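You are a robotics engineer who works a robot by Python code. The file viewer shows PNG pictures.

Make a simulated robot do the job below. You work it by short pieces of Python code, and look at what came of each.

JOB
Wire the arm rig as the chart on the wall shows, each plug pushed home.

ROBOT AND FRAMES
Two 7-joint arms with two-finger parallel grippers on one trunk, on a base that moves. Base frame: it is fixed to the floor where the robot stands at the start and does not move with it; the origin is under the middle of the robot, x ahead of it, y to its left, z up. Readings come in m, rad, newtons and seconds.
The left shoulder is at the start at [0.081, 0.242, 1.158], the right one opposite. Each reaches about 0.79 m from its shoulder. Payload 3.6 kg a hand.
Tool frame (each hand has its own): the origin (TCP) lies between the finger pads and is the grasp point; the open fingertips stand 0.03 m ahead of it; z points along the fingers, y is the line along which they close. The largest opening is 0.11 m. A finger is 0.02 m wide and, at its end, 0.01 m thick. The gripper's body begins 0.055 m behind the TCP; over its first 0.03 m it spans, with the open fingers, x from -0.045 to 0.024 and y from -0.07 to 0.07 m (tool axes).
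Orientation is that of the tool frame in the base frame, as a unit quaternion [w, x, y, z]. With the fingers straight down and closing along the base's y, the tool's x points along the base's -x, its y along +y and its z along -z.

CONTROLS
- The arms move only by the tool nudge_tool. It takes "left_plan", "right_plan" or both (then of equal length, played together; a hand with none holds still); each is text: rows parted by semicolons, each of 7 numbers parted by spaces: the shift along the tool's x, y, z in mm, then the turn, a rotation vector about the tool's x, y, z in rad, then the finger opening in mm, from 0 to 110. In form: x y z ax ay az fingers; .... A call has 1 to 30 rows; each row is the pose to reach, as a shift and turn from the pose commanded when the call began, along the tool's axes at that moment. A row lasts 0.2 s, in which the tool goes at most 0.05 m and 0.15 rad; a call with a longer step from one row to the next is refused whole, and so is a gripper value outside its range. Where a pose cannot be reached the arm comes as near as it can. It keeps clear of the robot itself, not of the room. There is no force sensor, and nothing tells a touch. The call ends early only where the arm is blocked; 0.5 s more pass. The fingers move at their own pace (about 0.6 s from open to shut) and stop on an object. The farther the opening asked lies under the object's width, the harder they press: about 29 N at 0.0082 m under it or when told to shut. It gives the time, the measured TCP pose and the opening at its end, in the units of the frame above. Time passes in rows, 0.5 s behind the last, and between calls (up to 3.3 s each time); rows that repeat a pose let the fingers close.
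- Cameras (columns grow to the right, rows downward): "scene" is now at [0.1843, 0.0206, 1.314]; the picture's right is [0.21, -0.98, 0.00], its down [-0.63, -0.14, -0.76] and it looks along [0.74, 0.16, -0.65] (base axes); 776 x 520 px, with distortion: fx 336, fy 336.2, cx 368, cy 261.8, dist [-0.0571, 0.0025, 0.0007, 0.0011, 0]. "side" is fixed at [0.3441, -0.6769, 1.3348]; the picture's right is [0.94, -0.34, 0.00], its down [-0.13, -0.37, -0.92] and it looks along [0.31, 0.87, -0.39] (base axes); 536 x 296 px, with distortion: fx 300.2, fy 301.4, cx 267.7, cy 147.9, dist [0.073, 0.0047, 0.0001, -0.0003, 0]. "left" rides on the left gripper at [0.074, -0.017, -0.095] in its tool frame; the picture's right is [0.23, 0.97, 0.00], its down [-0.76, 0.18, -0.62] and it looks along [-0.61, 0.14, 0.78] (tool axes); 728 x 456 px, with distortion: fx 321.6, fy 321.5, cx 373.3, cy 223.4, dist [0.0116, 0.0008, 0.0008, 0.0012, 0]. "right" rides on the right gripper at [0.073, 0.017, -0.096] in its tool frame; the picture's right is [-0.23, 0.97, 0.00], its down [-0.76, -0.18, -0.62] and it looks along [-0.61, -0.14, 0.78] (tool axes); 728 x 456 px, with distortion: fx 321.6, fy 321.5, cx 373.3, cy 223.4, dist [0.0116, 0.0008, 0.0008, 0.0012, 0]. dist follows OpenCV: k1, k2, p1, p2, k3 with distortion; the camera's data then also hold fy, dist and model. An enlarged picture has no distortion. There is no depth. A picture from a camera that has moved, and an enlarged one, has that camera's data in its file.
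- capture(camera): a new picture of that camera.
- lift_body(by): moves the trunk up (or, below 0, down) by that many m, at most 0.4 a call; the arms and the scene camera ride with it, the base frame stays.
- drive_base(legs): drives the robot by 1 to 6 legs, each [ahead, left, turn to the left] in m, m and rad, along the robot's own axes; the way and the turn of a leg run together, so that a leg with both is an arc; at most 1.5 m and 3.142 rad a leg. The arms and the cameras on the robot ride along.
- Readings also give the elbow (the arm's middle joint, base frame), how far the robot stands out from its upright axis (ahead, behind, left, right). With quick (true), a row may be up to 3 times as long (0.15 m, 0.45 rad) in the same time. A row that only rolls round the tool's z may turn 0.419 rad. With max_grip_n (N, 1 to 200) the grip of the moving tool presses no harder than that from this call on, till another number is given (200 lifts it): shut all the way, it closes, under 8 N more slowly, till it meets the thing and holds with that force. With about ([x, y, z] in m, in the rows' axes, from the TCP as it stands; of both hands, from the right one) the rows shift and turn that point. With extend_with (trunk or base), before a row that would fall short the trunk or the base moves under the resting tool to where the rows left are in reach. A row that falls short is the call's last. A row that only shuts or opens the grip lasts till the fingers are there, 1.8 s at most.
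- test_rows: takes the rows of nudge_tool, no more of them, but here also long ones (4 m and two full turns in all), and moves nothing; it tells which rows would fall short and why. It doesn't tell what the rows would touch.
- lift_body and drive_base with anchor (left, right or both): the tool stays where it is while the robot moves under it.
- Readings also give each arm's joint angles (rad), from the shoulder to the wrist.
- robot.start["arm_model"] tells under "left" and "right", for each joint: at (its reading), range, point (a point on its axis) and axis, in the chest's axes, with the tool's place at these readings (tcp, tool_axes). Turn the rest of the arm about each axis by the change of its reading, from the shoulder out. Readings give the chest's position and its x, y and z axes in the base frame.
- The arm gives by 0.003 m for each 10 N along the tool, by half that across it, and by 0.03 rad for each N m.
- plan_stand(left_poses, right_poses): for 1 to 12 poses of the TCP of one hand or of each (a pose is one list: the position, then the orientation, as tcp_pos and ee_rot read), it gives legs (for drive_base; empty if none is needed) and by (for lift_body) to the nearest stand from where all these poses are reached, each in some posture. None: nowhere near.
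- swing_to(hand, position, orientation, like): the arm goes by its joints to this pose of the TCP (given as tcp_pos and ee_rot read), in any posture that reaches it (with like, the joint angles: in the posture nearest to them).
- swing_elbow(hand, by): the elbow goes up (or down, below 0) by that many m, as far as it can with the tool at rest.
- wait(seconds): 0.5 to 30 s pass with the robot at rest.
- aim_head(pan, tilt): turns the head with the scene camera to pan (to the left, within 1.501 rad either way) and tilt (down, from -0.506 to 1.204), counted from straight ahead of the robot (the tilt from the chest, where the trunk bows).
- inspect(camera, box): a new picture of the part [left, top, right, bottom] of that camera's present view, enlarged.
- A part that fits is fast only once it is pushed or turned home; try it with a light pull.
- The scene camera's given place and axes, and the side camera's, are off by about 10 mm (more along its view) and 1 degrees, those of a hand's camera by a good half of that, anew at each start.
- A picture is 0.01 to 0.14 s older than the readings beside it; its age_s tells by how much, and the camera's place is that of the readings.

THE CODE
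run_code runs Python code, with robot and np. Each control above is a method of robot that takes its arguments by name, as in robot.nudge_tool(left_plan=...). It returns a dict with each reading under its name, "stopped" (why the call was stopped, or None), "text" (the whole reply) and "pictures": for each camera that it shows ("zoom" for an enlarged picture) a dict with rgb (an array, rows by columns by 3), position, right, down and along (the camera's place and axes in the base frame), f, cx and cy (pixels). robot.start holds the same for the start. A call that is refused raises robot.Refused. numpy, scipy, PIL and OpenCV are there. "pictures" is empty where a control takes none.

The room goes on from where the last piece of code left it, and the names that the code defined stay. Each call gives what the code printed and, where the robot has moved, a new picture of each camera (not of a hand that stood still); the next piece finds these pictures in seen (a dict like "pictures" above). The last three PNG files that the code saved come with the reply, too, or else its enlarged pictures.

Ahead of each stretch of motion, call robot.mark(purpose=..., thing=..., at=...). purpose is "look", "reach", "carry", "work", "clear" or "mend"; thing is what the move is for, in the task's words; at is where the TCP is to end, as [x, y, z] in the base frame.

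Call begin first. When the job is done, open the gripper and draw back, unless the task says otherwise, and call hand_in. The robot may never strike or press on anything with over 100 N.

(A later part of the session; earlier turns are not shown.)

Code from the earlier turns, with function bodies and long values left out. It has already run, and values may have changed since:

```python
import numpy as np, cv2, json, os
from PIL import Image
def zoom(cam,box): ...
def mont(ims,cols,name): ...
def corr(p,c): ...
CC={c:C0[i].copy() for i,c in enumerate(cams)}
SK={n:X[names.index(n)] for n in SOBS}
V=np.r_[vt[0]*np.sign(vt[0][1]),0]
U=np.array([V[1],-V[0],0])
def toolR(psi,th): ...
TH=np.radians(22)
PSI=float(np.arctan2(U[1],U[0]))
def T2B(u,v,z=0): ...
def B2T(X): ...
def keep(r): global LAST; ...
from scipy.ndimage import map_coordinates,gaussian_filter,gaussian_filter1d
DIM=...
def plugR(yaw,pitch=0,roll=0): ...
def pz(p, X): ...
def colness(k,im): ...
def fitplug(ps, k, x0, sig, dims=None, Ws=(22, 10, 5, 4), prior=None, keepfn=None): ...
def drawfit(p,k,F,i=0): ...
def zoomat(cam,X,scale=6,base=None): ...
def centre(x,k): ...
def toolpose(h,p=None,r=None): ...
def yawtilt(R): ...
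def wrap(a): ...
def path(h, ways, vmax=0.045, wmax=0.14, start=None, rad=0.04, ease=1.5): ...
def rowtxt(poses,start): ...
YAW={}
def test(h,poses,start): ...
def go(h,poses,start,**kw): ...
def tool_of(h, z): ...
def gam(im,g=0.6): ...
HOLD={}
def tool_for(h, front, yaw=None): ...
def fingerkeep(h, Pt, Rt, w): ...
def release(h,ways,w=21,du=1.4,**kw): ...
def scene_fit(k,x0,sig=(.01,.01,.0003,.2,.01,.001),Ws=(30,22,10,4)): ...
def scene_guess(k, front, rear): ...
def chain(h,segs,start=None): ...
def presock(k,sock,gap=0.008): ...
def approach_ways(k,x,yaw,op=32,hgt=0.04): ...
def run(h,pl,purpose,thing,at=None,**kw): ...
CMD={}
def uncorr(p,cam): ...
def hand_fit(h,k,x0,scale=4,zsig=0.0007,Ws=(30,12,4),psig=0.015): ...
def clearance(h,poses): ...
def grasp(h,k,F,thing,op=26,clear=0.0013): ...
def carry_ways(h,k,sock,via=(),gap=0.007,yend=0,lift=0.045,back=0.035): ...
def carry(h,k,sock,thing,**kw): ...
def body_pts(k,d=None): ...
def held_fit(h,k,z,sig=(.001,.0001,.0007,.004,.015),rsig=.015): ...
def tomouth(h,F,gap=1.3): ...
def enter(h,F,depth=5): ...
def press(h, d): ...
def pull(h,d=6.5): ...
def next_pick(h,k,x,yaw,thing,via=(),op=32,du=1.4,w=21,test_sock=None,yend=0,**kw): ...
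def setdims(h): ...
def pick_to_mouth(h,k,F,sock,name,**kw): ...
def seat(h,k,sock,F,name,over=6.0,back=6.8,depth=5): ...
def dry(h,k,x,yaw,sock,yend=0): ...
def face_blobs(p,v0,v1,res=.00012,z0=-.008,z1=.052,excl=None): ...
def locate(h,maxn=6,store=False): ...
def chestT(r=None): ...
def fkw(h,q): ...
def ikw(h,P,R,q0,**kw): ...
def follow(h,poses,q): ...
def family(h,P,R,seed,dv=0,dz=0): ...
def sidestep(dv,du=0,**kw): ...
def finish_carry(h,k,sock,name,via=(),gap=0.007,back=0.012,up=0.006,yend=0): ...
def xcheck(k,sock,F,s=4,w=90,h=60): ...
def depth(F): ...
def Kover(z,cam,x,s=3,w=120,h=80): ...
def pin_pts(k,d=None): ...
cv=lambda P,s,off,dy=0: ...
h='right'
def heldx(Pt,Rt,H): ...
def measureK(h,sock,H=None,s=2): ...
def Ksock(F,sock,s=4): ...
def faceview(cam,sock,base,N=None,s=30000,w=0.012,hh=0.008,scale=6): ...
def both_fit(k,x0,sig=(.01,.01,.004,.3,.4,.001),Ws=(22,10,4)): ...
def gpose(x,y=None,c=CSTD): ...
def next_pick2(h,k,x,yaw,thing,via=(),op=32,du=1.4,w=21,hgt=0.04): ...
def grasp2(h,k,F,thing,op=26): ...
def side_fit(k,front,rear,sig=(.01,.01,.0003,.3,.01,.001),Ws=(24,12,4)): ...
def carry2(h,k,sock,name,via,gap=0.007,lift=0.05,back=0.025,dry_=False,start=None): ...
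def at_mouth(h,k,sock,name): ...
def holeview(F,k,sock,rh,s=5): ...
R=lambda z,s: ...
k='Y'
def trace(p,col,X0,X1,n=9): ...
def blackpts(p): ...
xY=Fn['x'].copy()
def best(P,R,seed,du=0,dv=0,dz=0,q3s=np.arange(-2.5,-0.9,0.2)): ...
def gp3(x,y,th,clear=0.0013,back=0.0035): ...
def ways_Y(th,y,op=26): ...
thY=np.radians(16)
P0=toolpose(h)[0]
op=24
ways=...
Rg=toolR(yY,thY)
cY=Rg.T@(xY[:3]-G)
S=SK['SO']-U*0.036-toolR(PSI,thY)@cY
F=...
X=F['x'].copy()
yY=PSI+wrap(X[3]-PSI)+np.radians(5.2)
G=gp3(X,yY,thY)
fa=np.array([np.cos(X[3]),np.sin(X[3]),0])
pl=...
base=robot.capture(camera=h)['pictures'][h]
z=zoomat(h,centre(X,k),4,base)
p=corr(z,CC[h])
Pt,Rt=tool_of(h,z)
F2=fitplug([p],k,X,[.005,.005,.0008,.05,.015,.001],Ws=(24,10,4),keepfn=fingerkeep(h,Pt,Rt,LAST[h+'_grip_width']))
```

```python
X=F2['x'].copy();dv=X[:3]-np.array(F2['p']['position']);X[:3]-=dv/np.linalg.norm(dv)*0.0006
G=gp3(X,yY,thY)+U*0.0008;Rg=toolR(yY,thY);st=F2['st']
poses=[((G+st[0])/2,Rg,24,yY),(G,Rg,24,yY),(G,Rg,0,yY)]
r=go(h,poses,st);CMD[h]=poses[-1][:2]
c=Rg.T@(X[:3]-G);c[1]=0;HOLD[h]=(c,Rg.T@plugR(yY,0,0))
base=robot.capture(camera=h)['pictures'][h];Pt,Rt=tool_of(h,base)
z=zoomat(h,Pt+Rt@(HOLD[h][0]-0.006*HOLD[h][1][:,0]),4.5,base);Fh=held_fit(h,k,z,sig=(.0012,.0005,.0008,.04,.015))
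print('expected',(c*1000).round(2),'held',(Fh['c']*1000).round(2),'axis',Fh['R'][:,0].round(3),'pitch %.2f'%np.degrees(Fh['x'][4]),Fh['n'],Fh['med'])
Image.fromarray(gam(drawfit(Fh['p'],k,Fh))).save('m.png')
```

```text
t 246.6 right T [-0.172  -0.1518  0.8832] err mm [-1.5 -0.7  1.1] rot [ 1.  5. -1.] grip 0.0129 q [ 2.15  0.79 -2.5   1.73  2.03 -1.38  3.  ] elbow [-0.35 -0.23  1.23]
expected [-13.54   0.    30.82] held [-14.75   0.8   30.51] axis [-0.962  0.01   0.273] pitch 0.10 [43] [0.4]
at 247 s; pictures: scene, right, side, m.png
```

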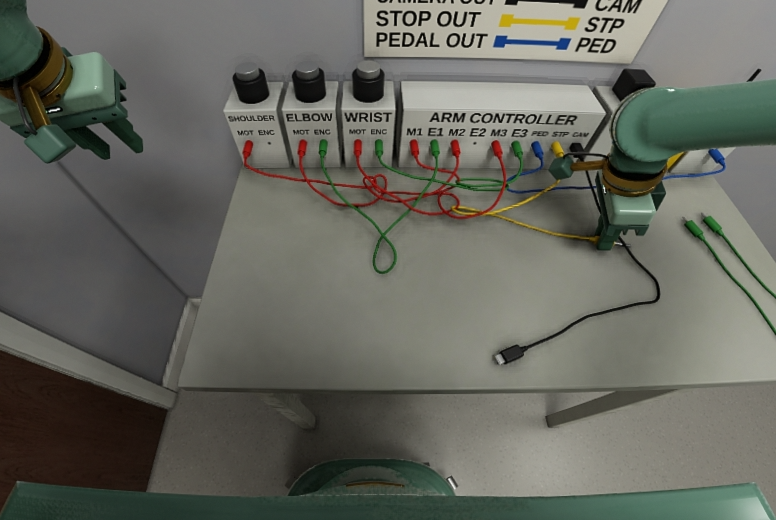

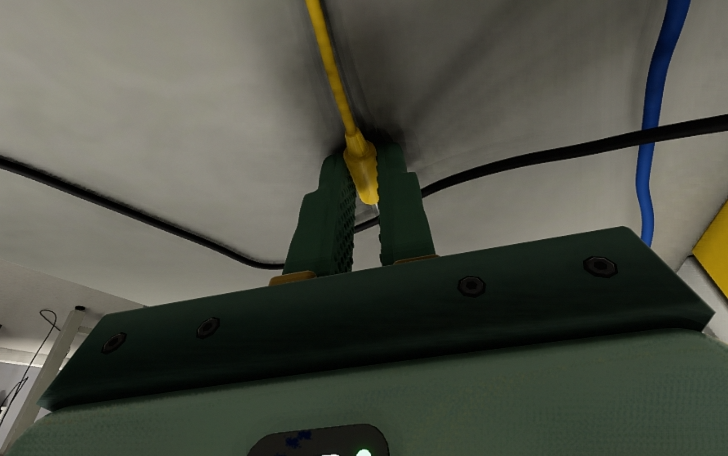

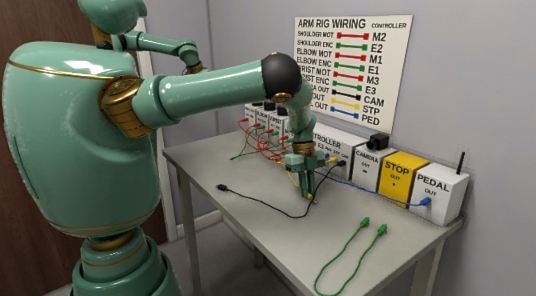

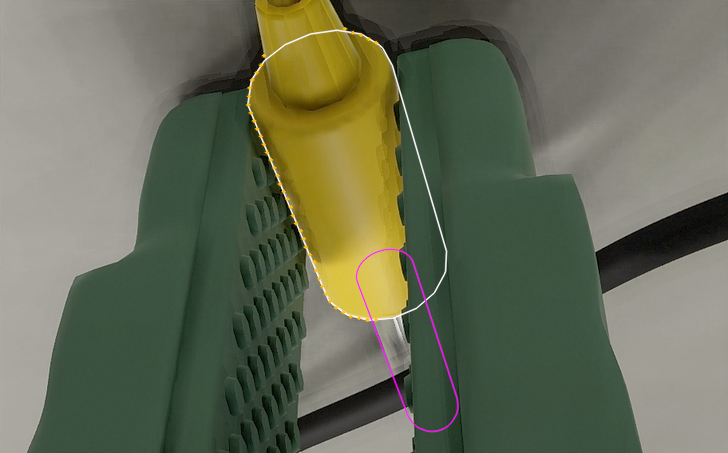

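```python
HOLD[h]=(np.array([-0.0143,0.0003,0.0305]),toolR(0,thY).T@plugR(0,0,0))
P0=toolpose(h)[0];f=np.array([np.cos(yY),np.sin(yY),0])
pl=path(h,[(P0-f*0.006+[0,0,0.002],yY+0.02,thY,0),(P0-f*0.034+[0,0,0.004],yY+0.09,thY,0),(P0-f*0.038+[0,0,0.045],yY+0.25,thY,0),(T2B(-0.16,-0.14,0.965),PSI-1.25,thY,0),(T2B(-0.125,-0.275,0.965),PSI-0.45,thY,0)],vmax=0.028,rad=0.01,ease=2)
print(clearance(h,pl[0]));r=run(h,pl,'carry','yellow plug to STOP OUT',at=presock(k,'SO'))
z1=zoom('scene',[420,150,620,284]);z2=zoom('side',[255,135,375,202])
mont([R(z1,1.15),R(z2,1.65)],2,'m.png')
```

```text
0.07747867270553124
t 249.5 right T [-0.1227 -0.2751  0.9641] err mm [ 2.2  0.6 -0.9] rot [ 1. -3.  0.] grip 0.0129 q [ 2.03  1.24 -2.    1.58  1.87 -1.44  1.24] elbow [-0.45 -0.32  1.19]
at 250 s; pictures: scene, right, side, m.png
```

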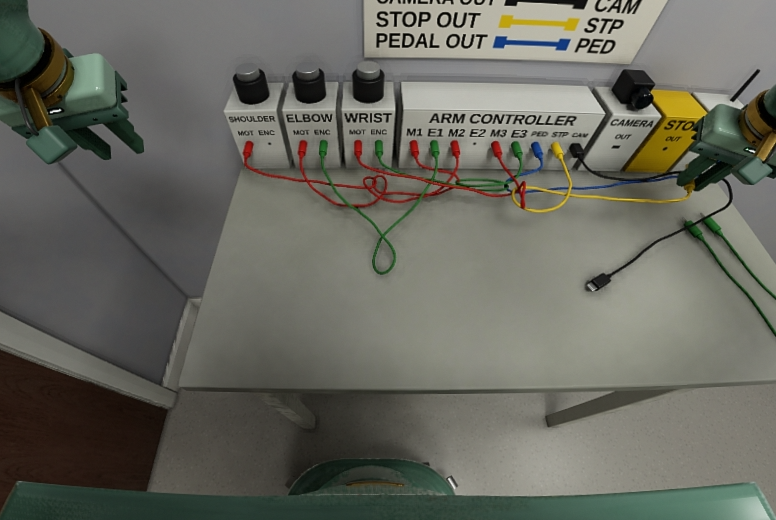

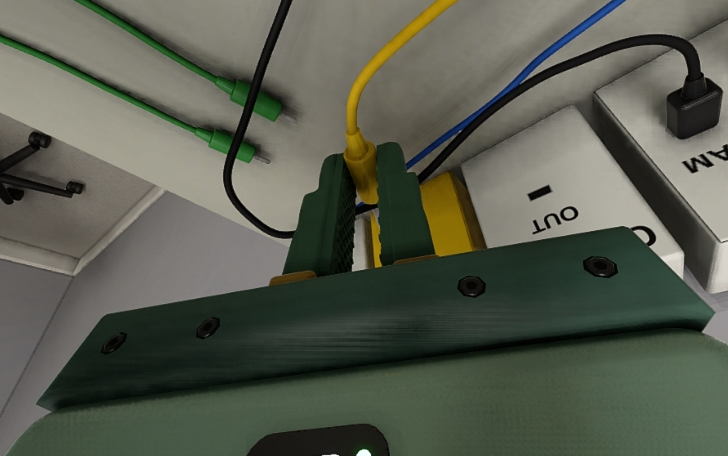

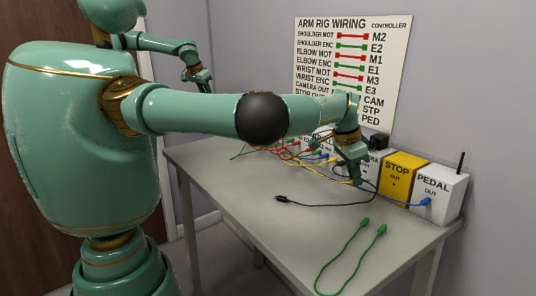

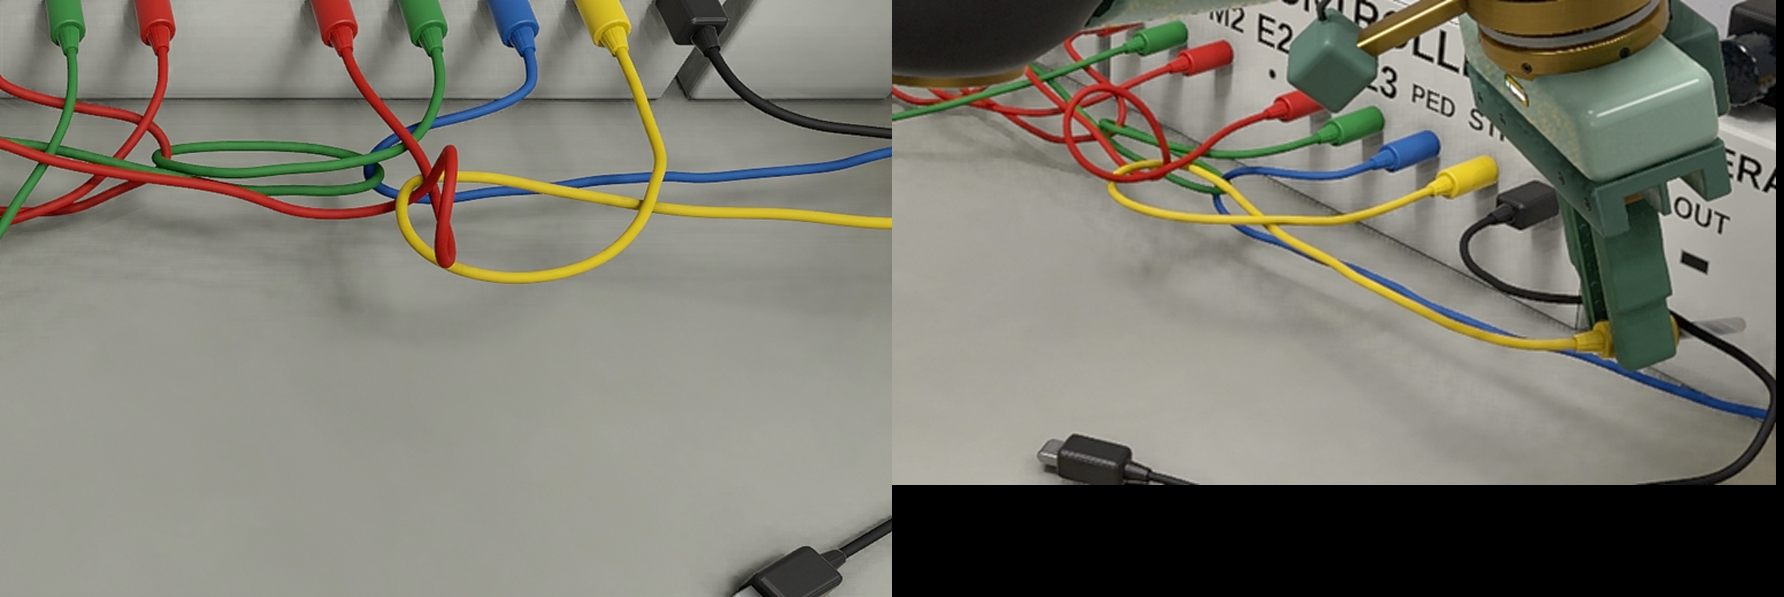

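```python
z1=zoom('scene',[560,130,776,275]);z2=zoom('side',[325,160,395,212]);z3=zoom('right',[200,100,520,300]);z4=zoom('scene',[660,155,750,215])
mont([R(z1,1.15),R(z2,1.5),cv2.resize(gam(z3['rgb'],.55),None,fx=1.2,fy=1.2),R(z4,1.15)],2,'m.png')
def ropemask(p,col):
    g=p['rgb'].astype(float)
    if col=='K': m=(g.max(2)<62)&(np.ptp(g,axis=2)<12)
    else: m=colness(col,p['rgb'])>0.55
    return cv2.distanceTransform(cv2.morphologyEx(m.astype(np.uint8),cv2.MORPH_OPEN,np.ones((2,2),np.uint8)),cv2.DIST_L2,5)
def tri(ps,col,axis,vals,r1,zr=(0.851,0.96)):
    D=[ropemask(p,col) for p in ps]
    for a in vals:
        bb,zz=np.meshgrid(np.arange(*r1,0.001),np.arange(*zr,0.001));O=T2B(0,0,0);bb=bb.ravel();zz=zz.ravel()
        X=O+(np.outer(bb,U)+a*V if axis=='v' else np.outer(bb,V)+a*U)+np.outer(zz,[0,0,1])
        s=np.min([map_coordinates(d,pz(p,X).T[::-1],order=1) for d,p in zip(D,ps)],0);i=s.argmax();print(axis,a,round(bb[i],3),'z',round(zz[i],3),round(s[i],1))
z2=zoom('side',[290,150,400,212]);ps=[corr(z1,CC['scene']),corr(z2,CC['side'])]
tri(ps,'K','v',np.arange(-0.16,-0.37,-0.02).round(2),(-0.11,-0.01));tri(ps,'K','u',np.arange(-0.06,-0.24,-0.02).round(2),(-0.42,-0.13))
```

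```text
v -0.16 -0.017 z 0.915 5.6
v -0.18 -0.079 z 0.909 3.1
v -0.2 -0.056 z 0.9 3.1
v -0.22 -0.096 z 0.923 3.2
v -0.24 -0.098 z 0.931 2.7
v -0.26 -0.06 z 0.891 1.8
v -0.28 -0.025 z 0.855 3.7
v -0.3 -0.11 z 0.947 4.0
v -0.32 -0.093 z 0.932 3.6
v -0.34 -0.11 z 0.94 1.4
v -0.36 -0.078 z 0.958 0.7
u -0.06 -0.308 z 0.907 4.0
u -0.08 -0.188 z 0.909 3.1
u -0.1 -0.331 z 0.959 4.3
u -0.12 -0.343 z 0.941 5.3
u -0.14 -0.348 z 0.929 4.0
u -0.16 -0.286 z 0.885 3.6
u -0.18 -0.245 z 0.87 3.8
u -0.2 -0.282 z 0.897 4.0
u -0.22 -0.178 z 0.853 3.3
at 250 s; pictures: m.png
```

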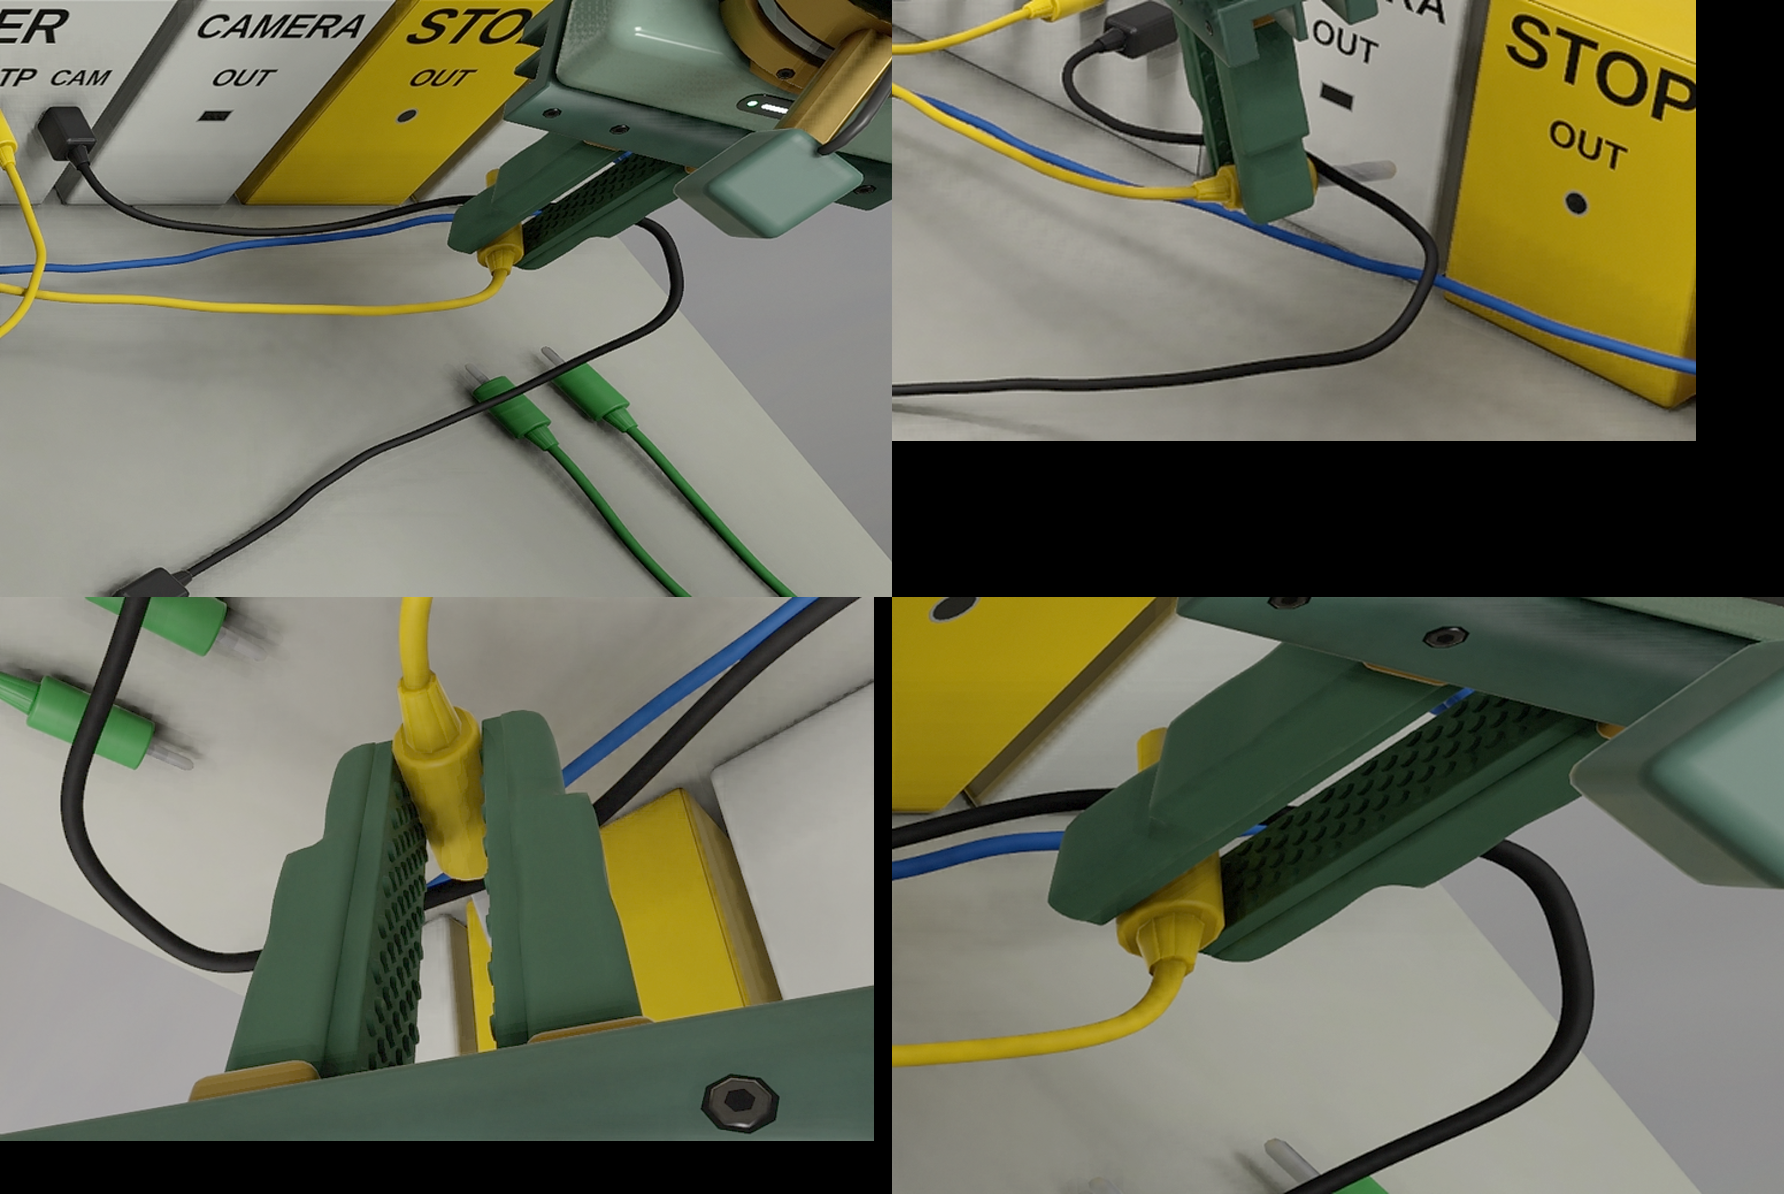

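```python
pl=path(h,[(T2B(-0.175,-0.265,0.958),PSI-0.25,np.radians(-10),0),(T2B(-0.235,-0.25,0.95),PSI,np.radians(-34),0)],vmax=0.03,wmax=0.14,ease=1.5)
print(clearance(h,pl[0]));r=run(h,pl,'mend','black lead off the yellow plug')
z1=zoom('scene',[540,130,776,288]);z2=zoom('side',[270,150,390,217])
mont([R(z1,1.15),R(z2,1.65)],2,'m.png')
```

```text
0.0786536377966171
t 252.6 right T [-0.2372 -0.2502  0.9513] err mm [-2.1 -0.8  1.3] rot [ 0. -1. -3.] grip 0.0129 q [ 2.    1.06 -2.15  1.37  2.76 -2.31  1.09] elbow [-0.41 -0.29  1.19]
at 253 s; pictures: scene, right, side, m.png
```

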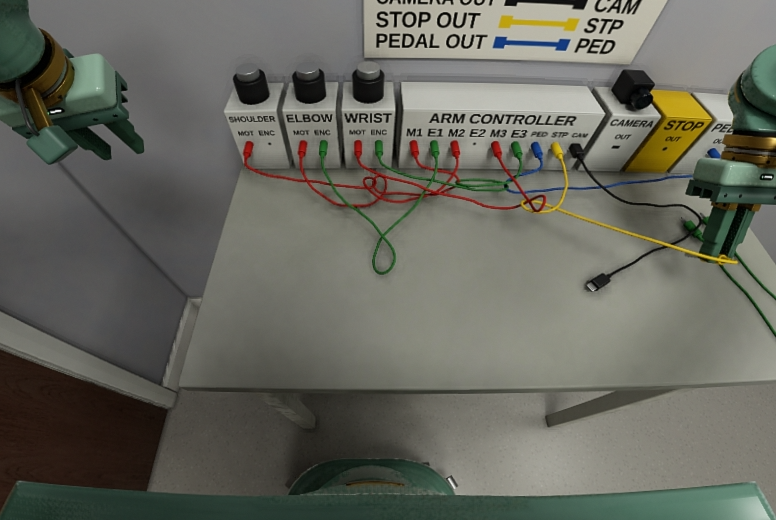

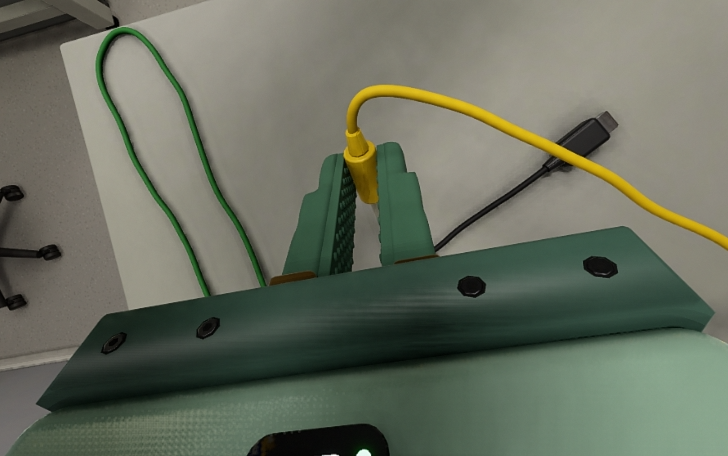

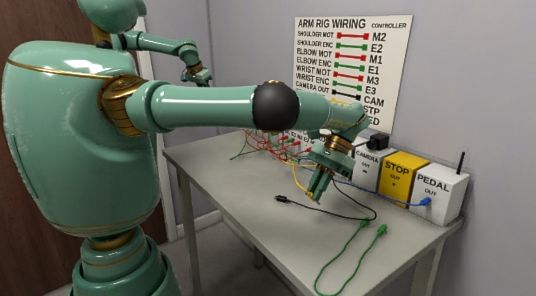

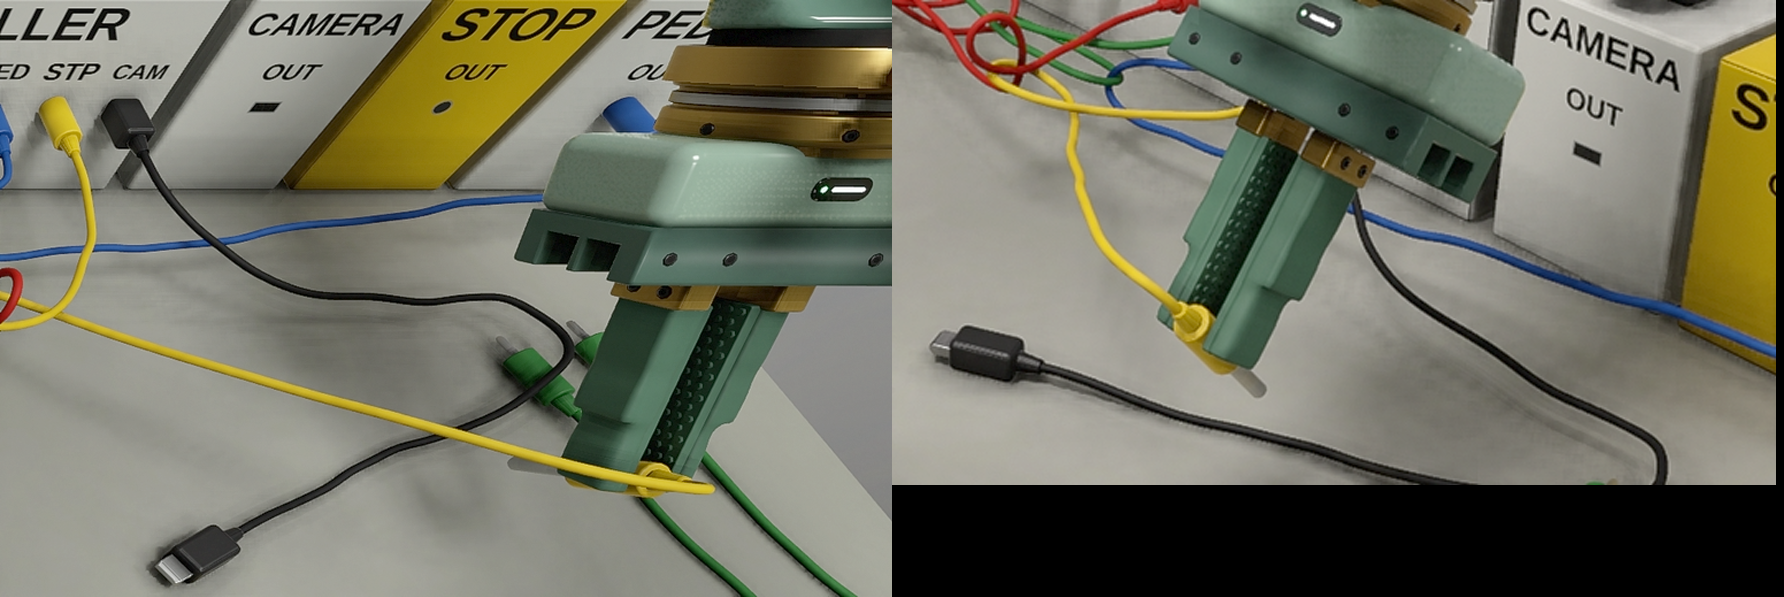

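```python
def finish2(h,k,sock,name,via,gap=0.007,back=0.02,up=0.012):
    P,yw,th=tool_for(h,SK[sock]-U*(DIM[k]['Lp']+gap));yw=PSI+wrap(yw-PSI)
    pl=path(h,[(T2B(*q[:3]),None,q[3] if len(q)>3 else None,0) for q in via]+[(P-U*back+[0,0,up],yw,th,0),(P-U*0.004,yw,th,0)],vmax=0.03,ease=2);pl[0].append((P,toolR(yw,th),0,yw));print('clearance',round(clearance(h,pl[0]),3))
    if not run(h,pl,'carry',name+' to '+sock) or LAST['stopped']: return None
    return at_mouth(h,k,sock,name)
F=finish2(h,k,'SO','yellow plug',[(-0.15,-0.295,0.965,np.radians(3))])
xcheck(k,'SO',F)
```

```text
clearance 0.038
t 255.2 right T [-0.0568 -0.3201  0.9348] err mm [ 1.6 -0.7 -0.6] rot [-2.  3. -1.] grip 0.0129 q [ 1.76  1.04 -1.78  1.01  2.07 -1.34  0.34] elbow [-0.39 -0.28  1.16]
1 sockets 0 letters rms 0.02 N [ 0.2  0.   0.3  0.  -0.1 -0. ] | in hand [-15.3    0.18  31.9 ] [31] [1.08] | pitch 0.42 yaw -0.34 roll 20.62 tip mm [-3.92 -1.14 -1.05] face mm [-32.92  -0.97  -1.27]
t 255.8 stopped None moved mm [1.3 2.1 1.9] grip 0.0129
1 sockets 0 letters rms 0.01 N [-0.1 -0.  -0.1 -0.   0.   0. ] | in hand [-15.42   0.2   31.91] [31] [1.07] | pitch 0.42 yaw -0.29 roll 20.71 tip mm [-1.84  0.73 -0.03] face mm [-30.83   0.88  -0.24]
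at 256 s; pictures: scene, right, side, fit.png, m.png
```

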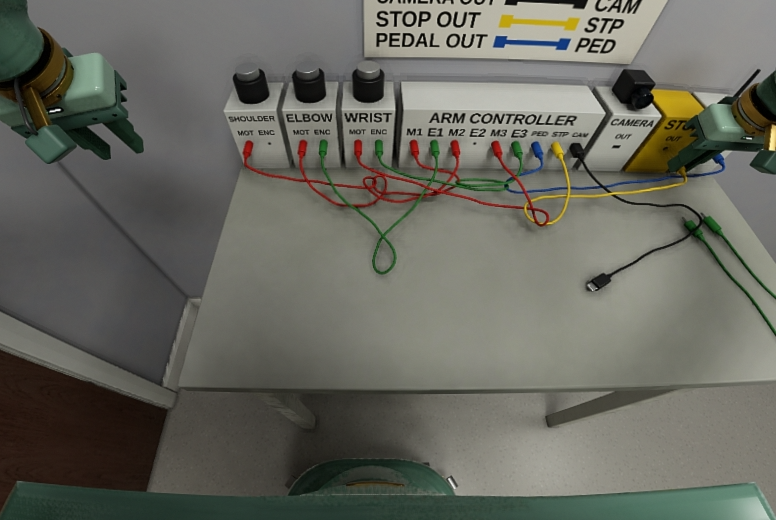

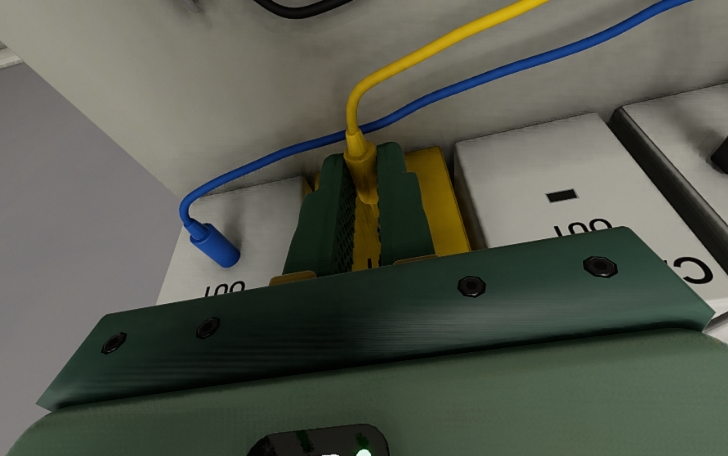

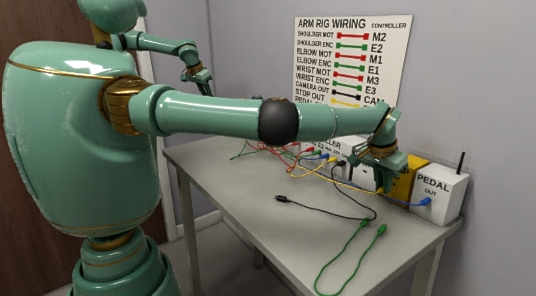

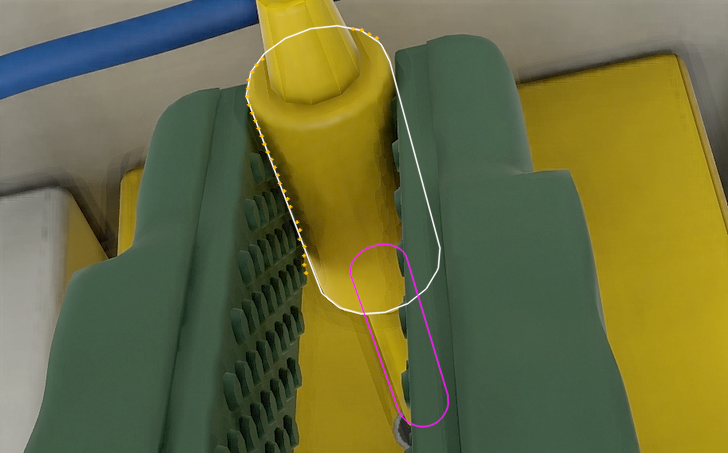

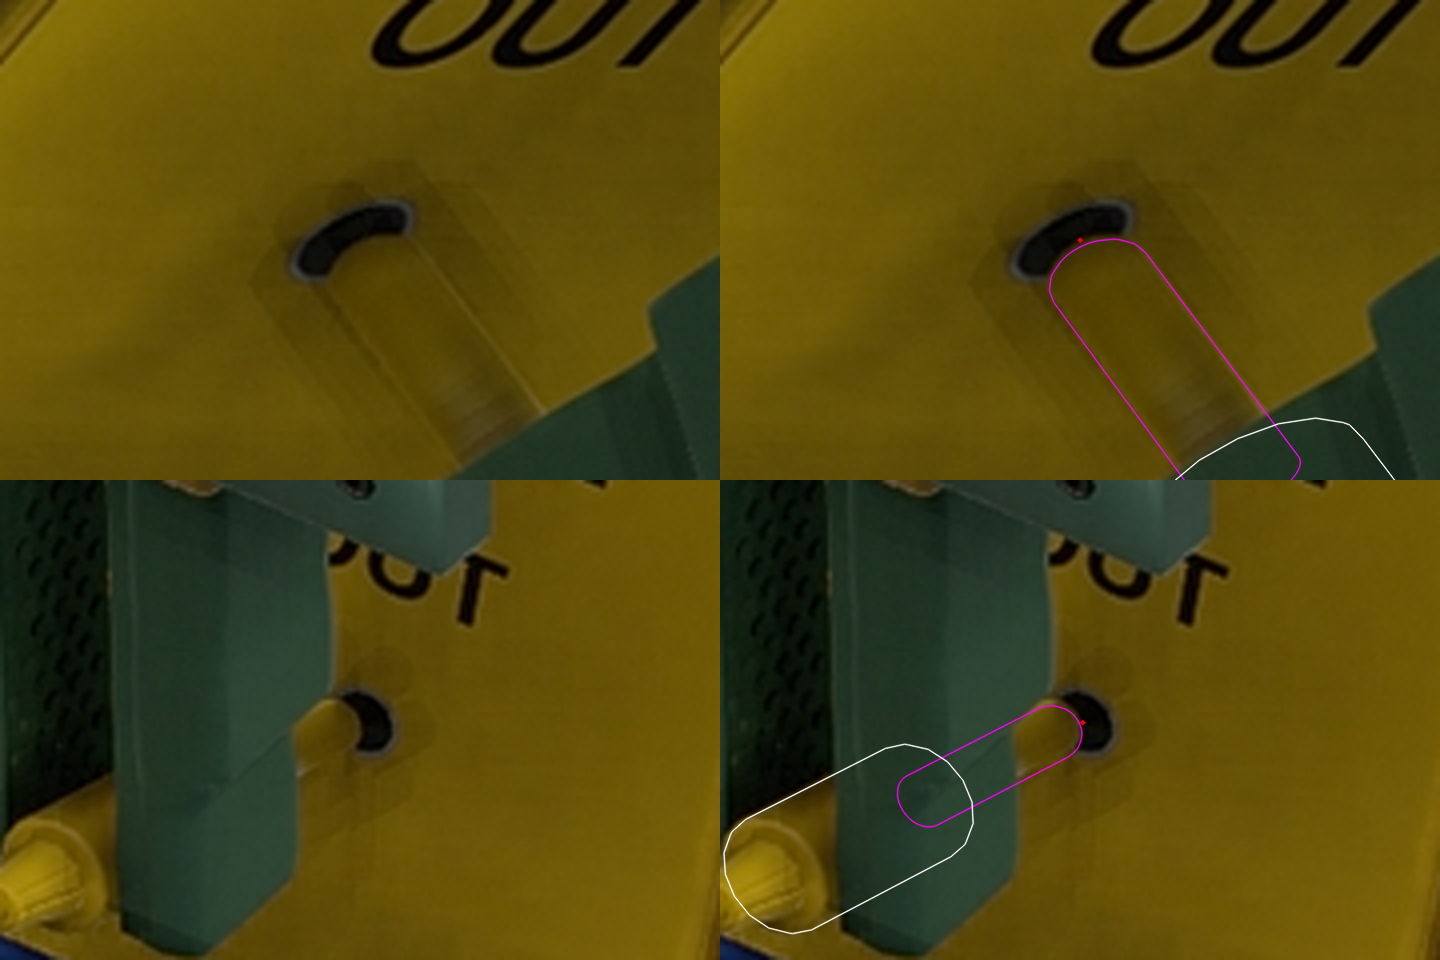

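```python
def solve_off(sock,ds,dd,s=4):
    J=[]
    for cam in('scene','side'):
        b=robot.capture(camera=cam)['pictures'][cam];p=corr(zoomat(cam,SK[sock],6,b),CC[cam]);o=pz(p,SK[sock])[0]
        J.append(np.array([(pz(p,SK[sock]+e*0.001)[0]-o)*s for e in(U,V,np.array([0,0,1.]))]).T)
    J=np.vstack(J);d=np.linalg.lstsq(J,np.r_[ds,dd],rcond=None)[0];print('px/mm',J.round(1).tolist(),'offset mm',d.round(2),'res',(J@d-np.r_[ds,dd]).round(1));return d
d=solve_off('SO',(7,-2),(-6,-5));print(F['e']*1000+d)
mont(holeview(F,k,'SO',0.0037),2,'m.png')
```

```text
px/mm [[-5.8, -11.6, 9.1], [-7.5, -0.0, -9.7], [4.9, -7.7, 1.4], [-2.5, -3.4, -7.4]] offset mm [-0.78  0.41  0.79] res [-0.   0.2  0.2 -0.3]
[-2.6199  1.1377  0.7578]
at 256 s; pictures: m.png
```

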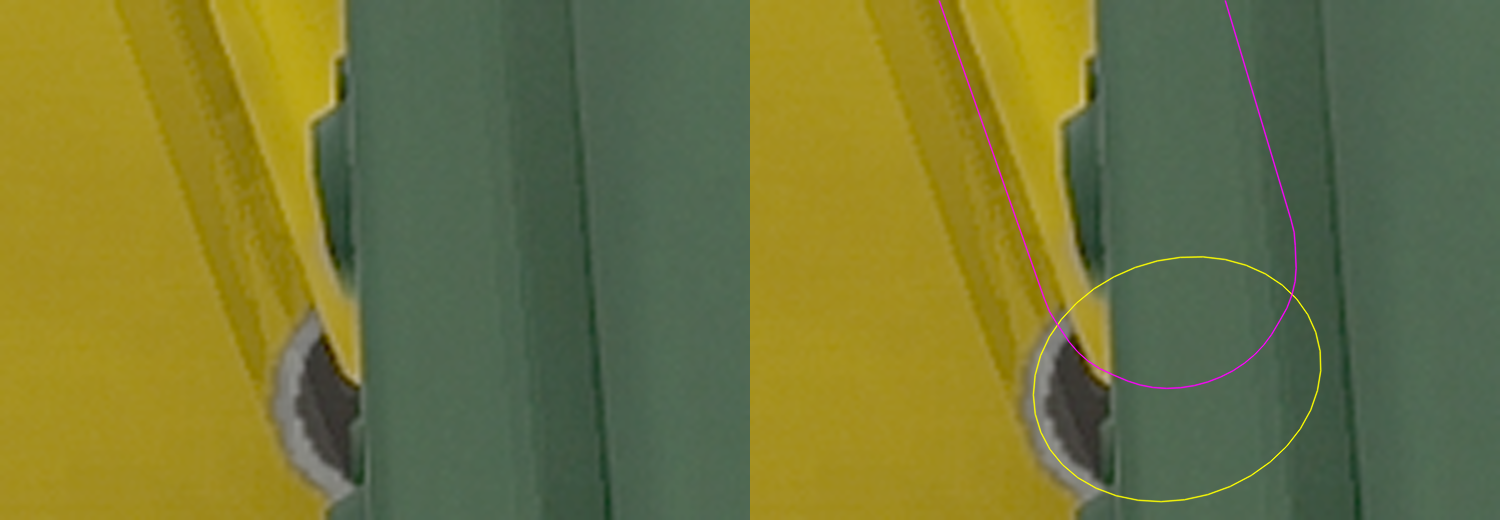

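```python
F['e']=np.array([-2.6,1.1,0.7])/1000
F=seat(h,k,'SO',F,'yellow plug',over=8,back=8.6,depth=6);print(depth(F))
xcheck(k,'SO',F)
```

```text
t 257.2 stopped None moved mm [ 8.4 -1.1 -1.7] grip 0.0129
1 sockets 3 letters rms 0.79 N [ 1.   0.1  0.6 -0.1 -0.4 -0.1] | in hand [-15.37   0.18  31.91] [29] [0.89] | pitch 0.66 yaw -0.30 roll -1.85 tip mm [ 6.82 -0.13 -0.47] face mm [-22.18   0.02  -0.8 ]
t 259.3 stopped None moved mm [24.5  0.8  0. ] grip 0.0129
1 sockets 6 letters rms 0.76 N [-0.7  0.1 -0.3 -0.3 -0.2 -0.1] | in hand [-13.81   0.14  32.16] [18] [0.71] | pitch 0.36 yaw -0.08 roll 20.44 tip mm [28.42 -0.25 -0.88] face mm [-0.58 -0.22 -1.06]
-2.496850126493666
at 259 s; pictures: scene, right, side, fit.png, m.png
```

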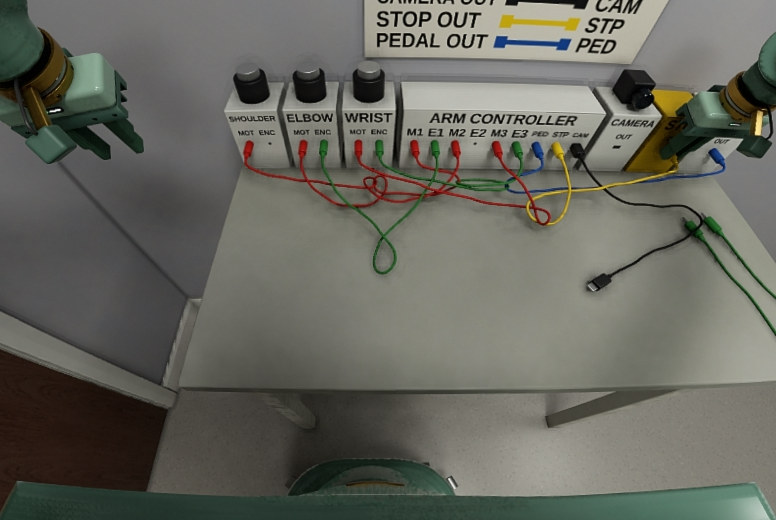

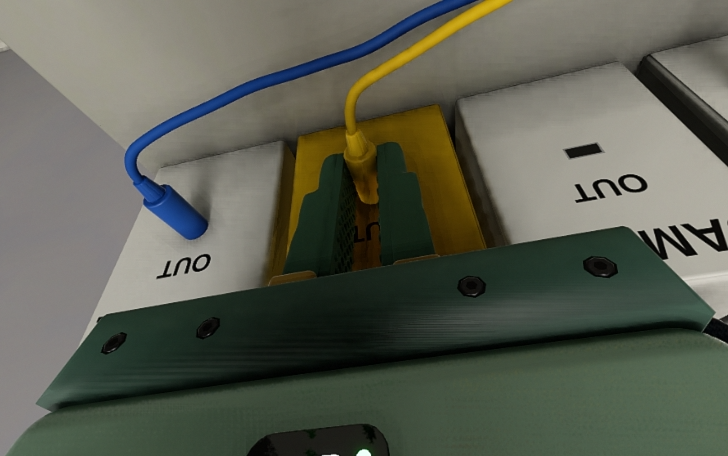

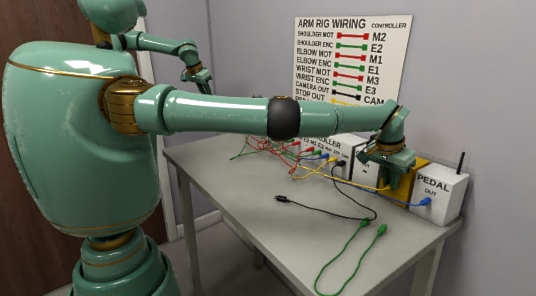

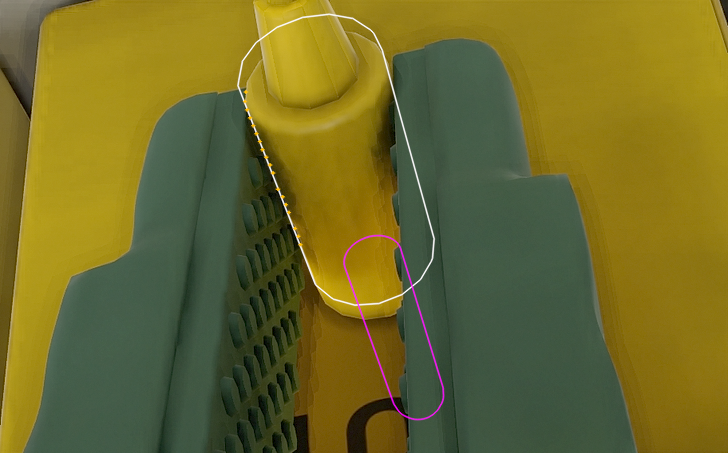

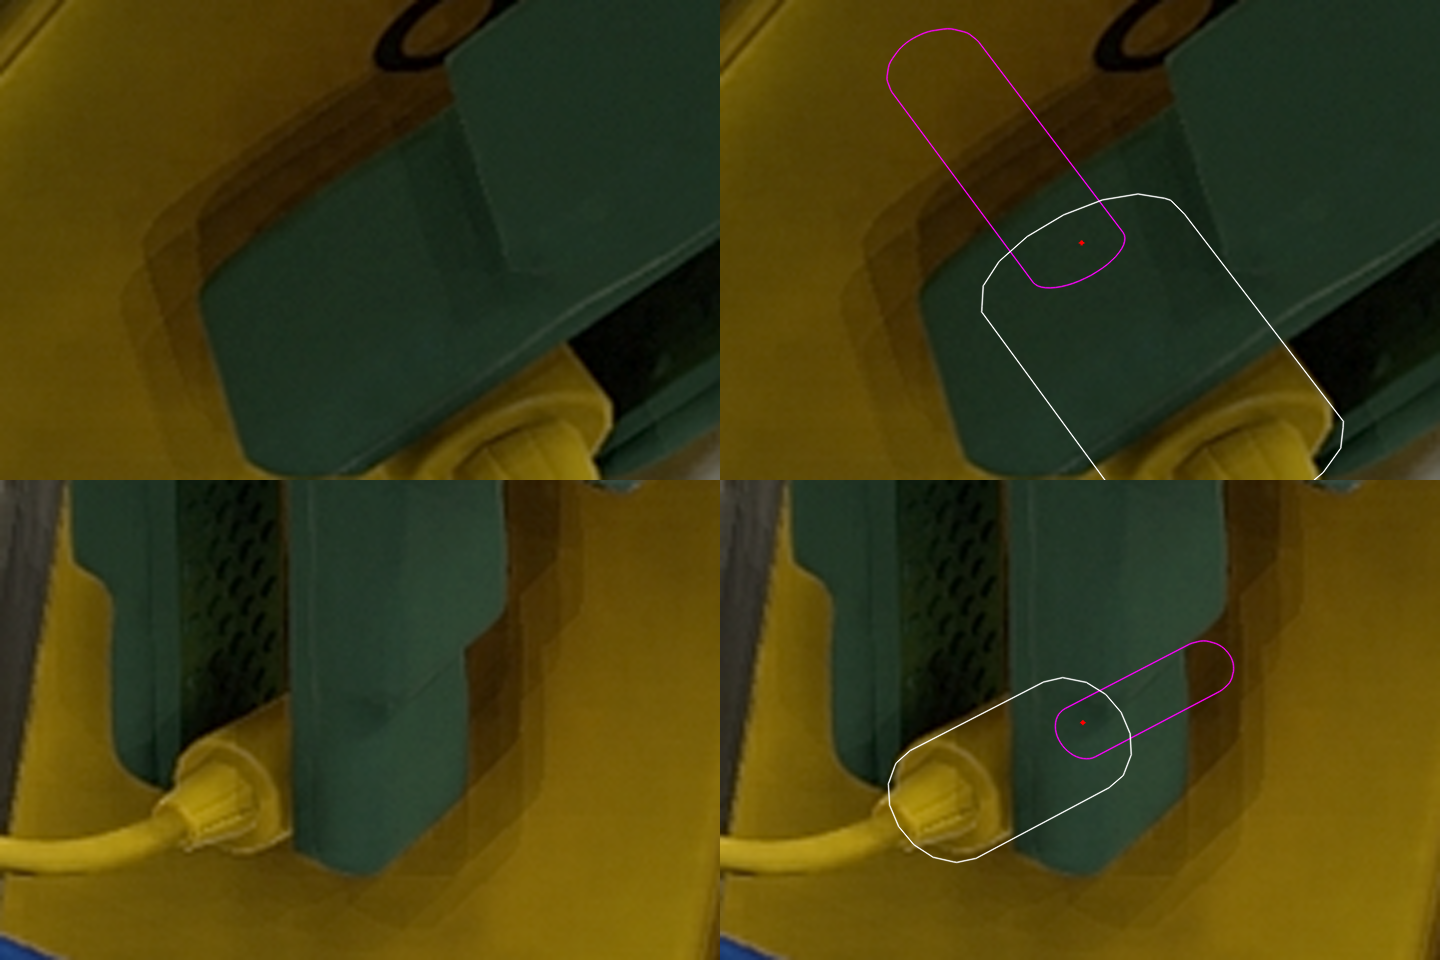

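```python
z1=zoom('scene',[520,130,760,291]);z2=zoom('side',[290,150,410,217]);ps=[corr(z1,CC['scene']),corr(z2,CC['side'])]
mont([R(z1,1.15),R(z2,1.65)],2,'m.png')
tri(ps,'Y','v',np.arange(-0.12,-0.29,-0.02).round(2),(-0.12,-0.04),(0.86,0.93));tri(ps,'B','v',np.arange(-0.12,-0.29,-0.04).round(2),(-0.12,-0.04),(0.86,0.93))
x0=scene_guess('K',(592,286),(608,277));FK=scene_fit('K',x0,Ws=(22,14,8,4));xK=FK['x']
a,b,off=Kover(FK['p'],None,xK,s=4,w=110,h=80);print(off);mont([a,b],2,'a.png')
```

```text
v -0.12 -0.082 z 0.884 3.2
v -0.14 -0.044 z 0.865 3.6
v -0.16 -0.088 z 0.892 3.0
v -0.18 -0.086 z 0.895 3.0
v -0.2 -0.079 z 0.895 3.3
v -0.22 -0.08 z 0.899 3.3
v -0.24 -0.074 z 0.9 3.3
v -0.26 -0.067 z 0.9 3.9
v -0.28 -0.044 z 0.893 3.5
v -0.12 -0.12 z 0.86 0.0
v -0.16 -0.073 z 0.879 1.9
v -0.2 -0.12 z 0.86 0.0
v -0.24 -0.073 z 0.893 1.4
v -0.28 -0.066 z 0.893 3.1
scene fit [-0.2515 -0.1128  0.8567] yaw 110.4 pitch -0.1 [67] [0.8]
[262 178]
at 259 s; pictures: m.png, a.png
```

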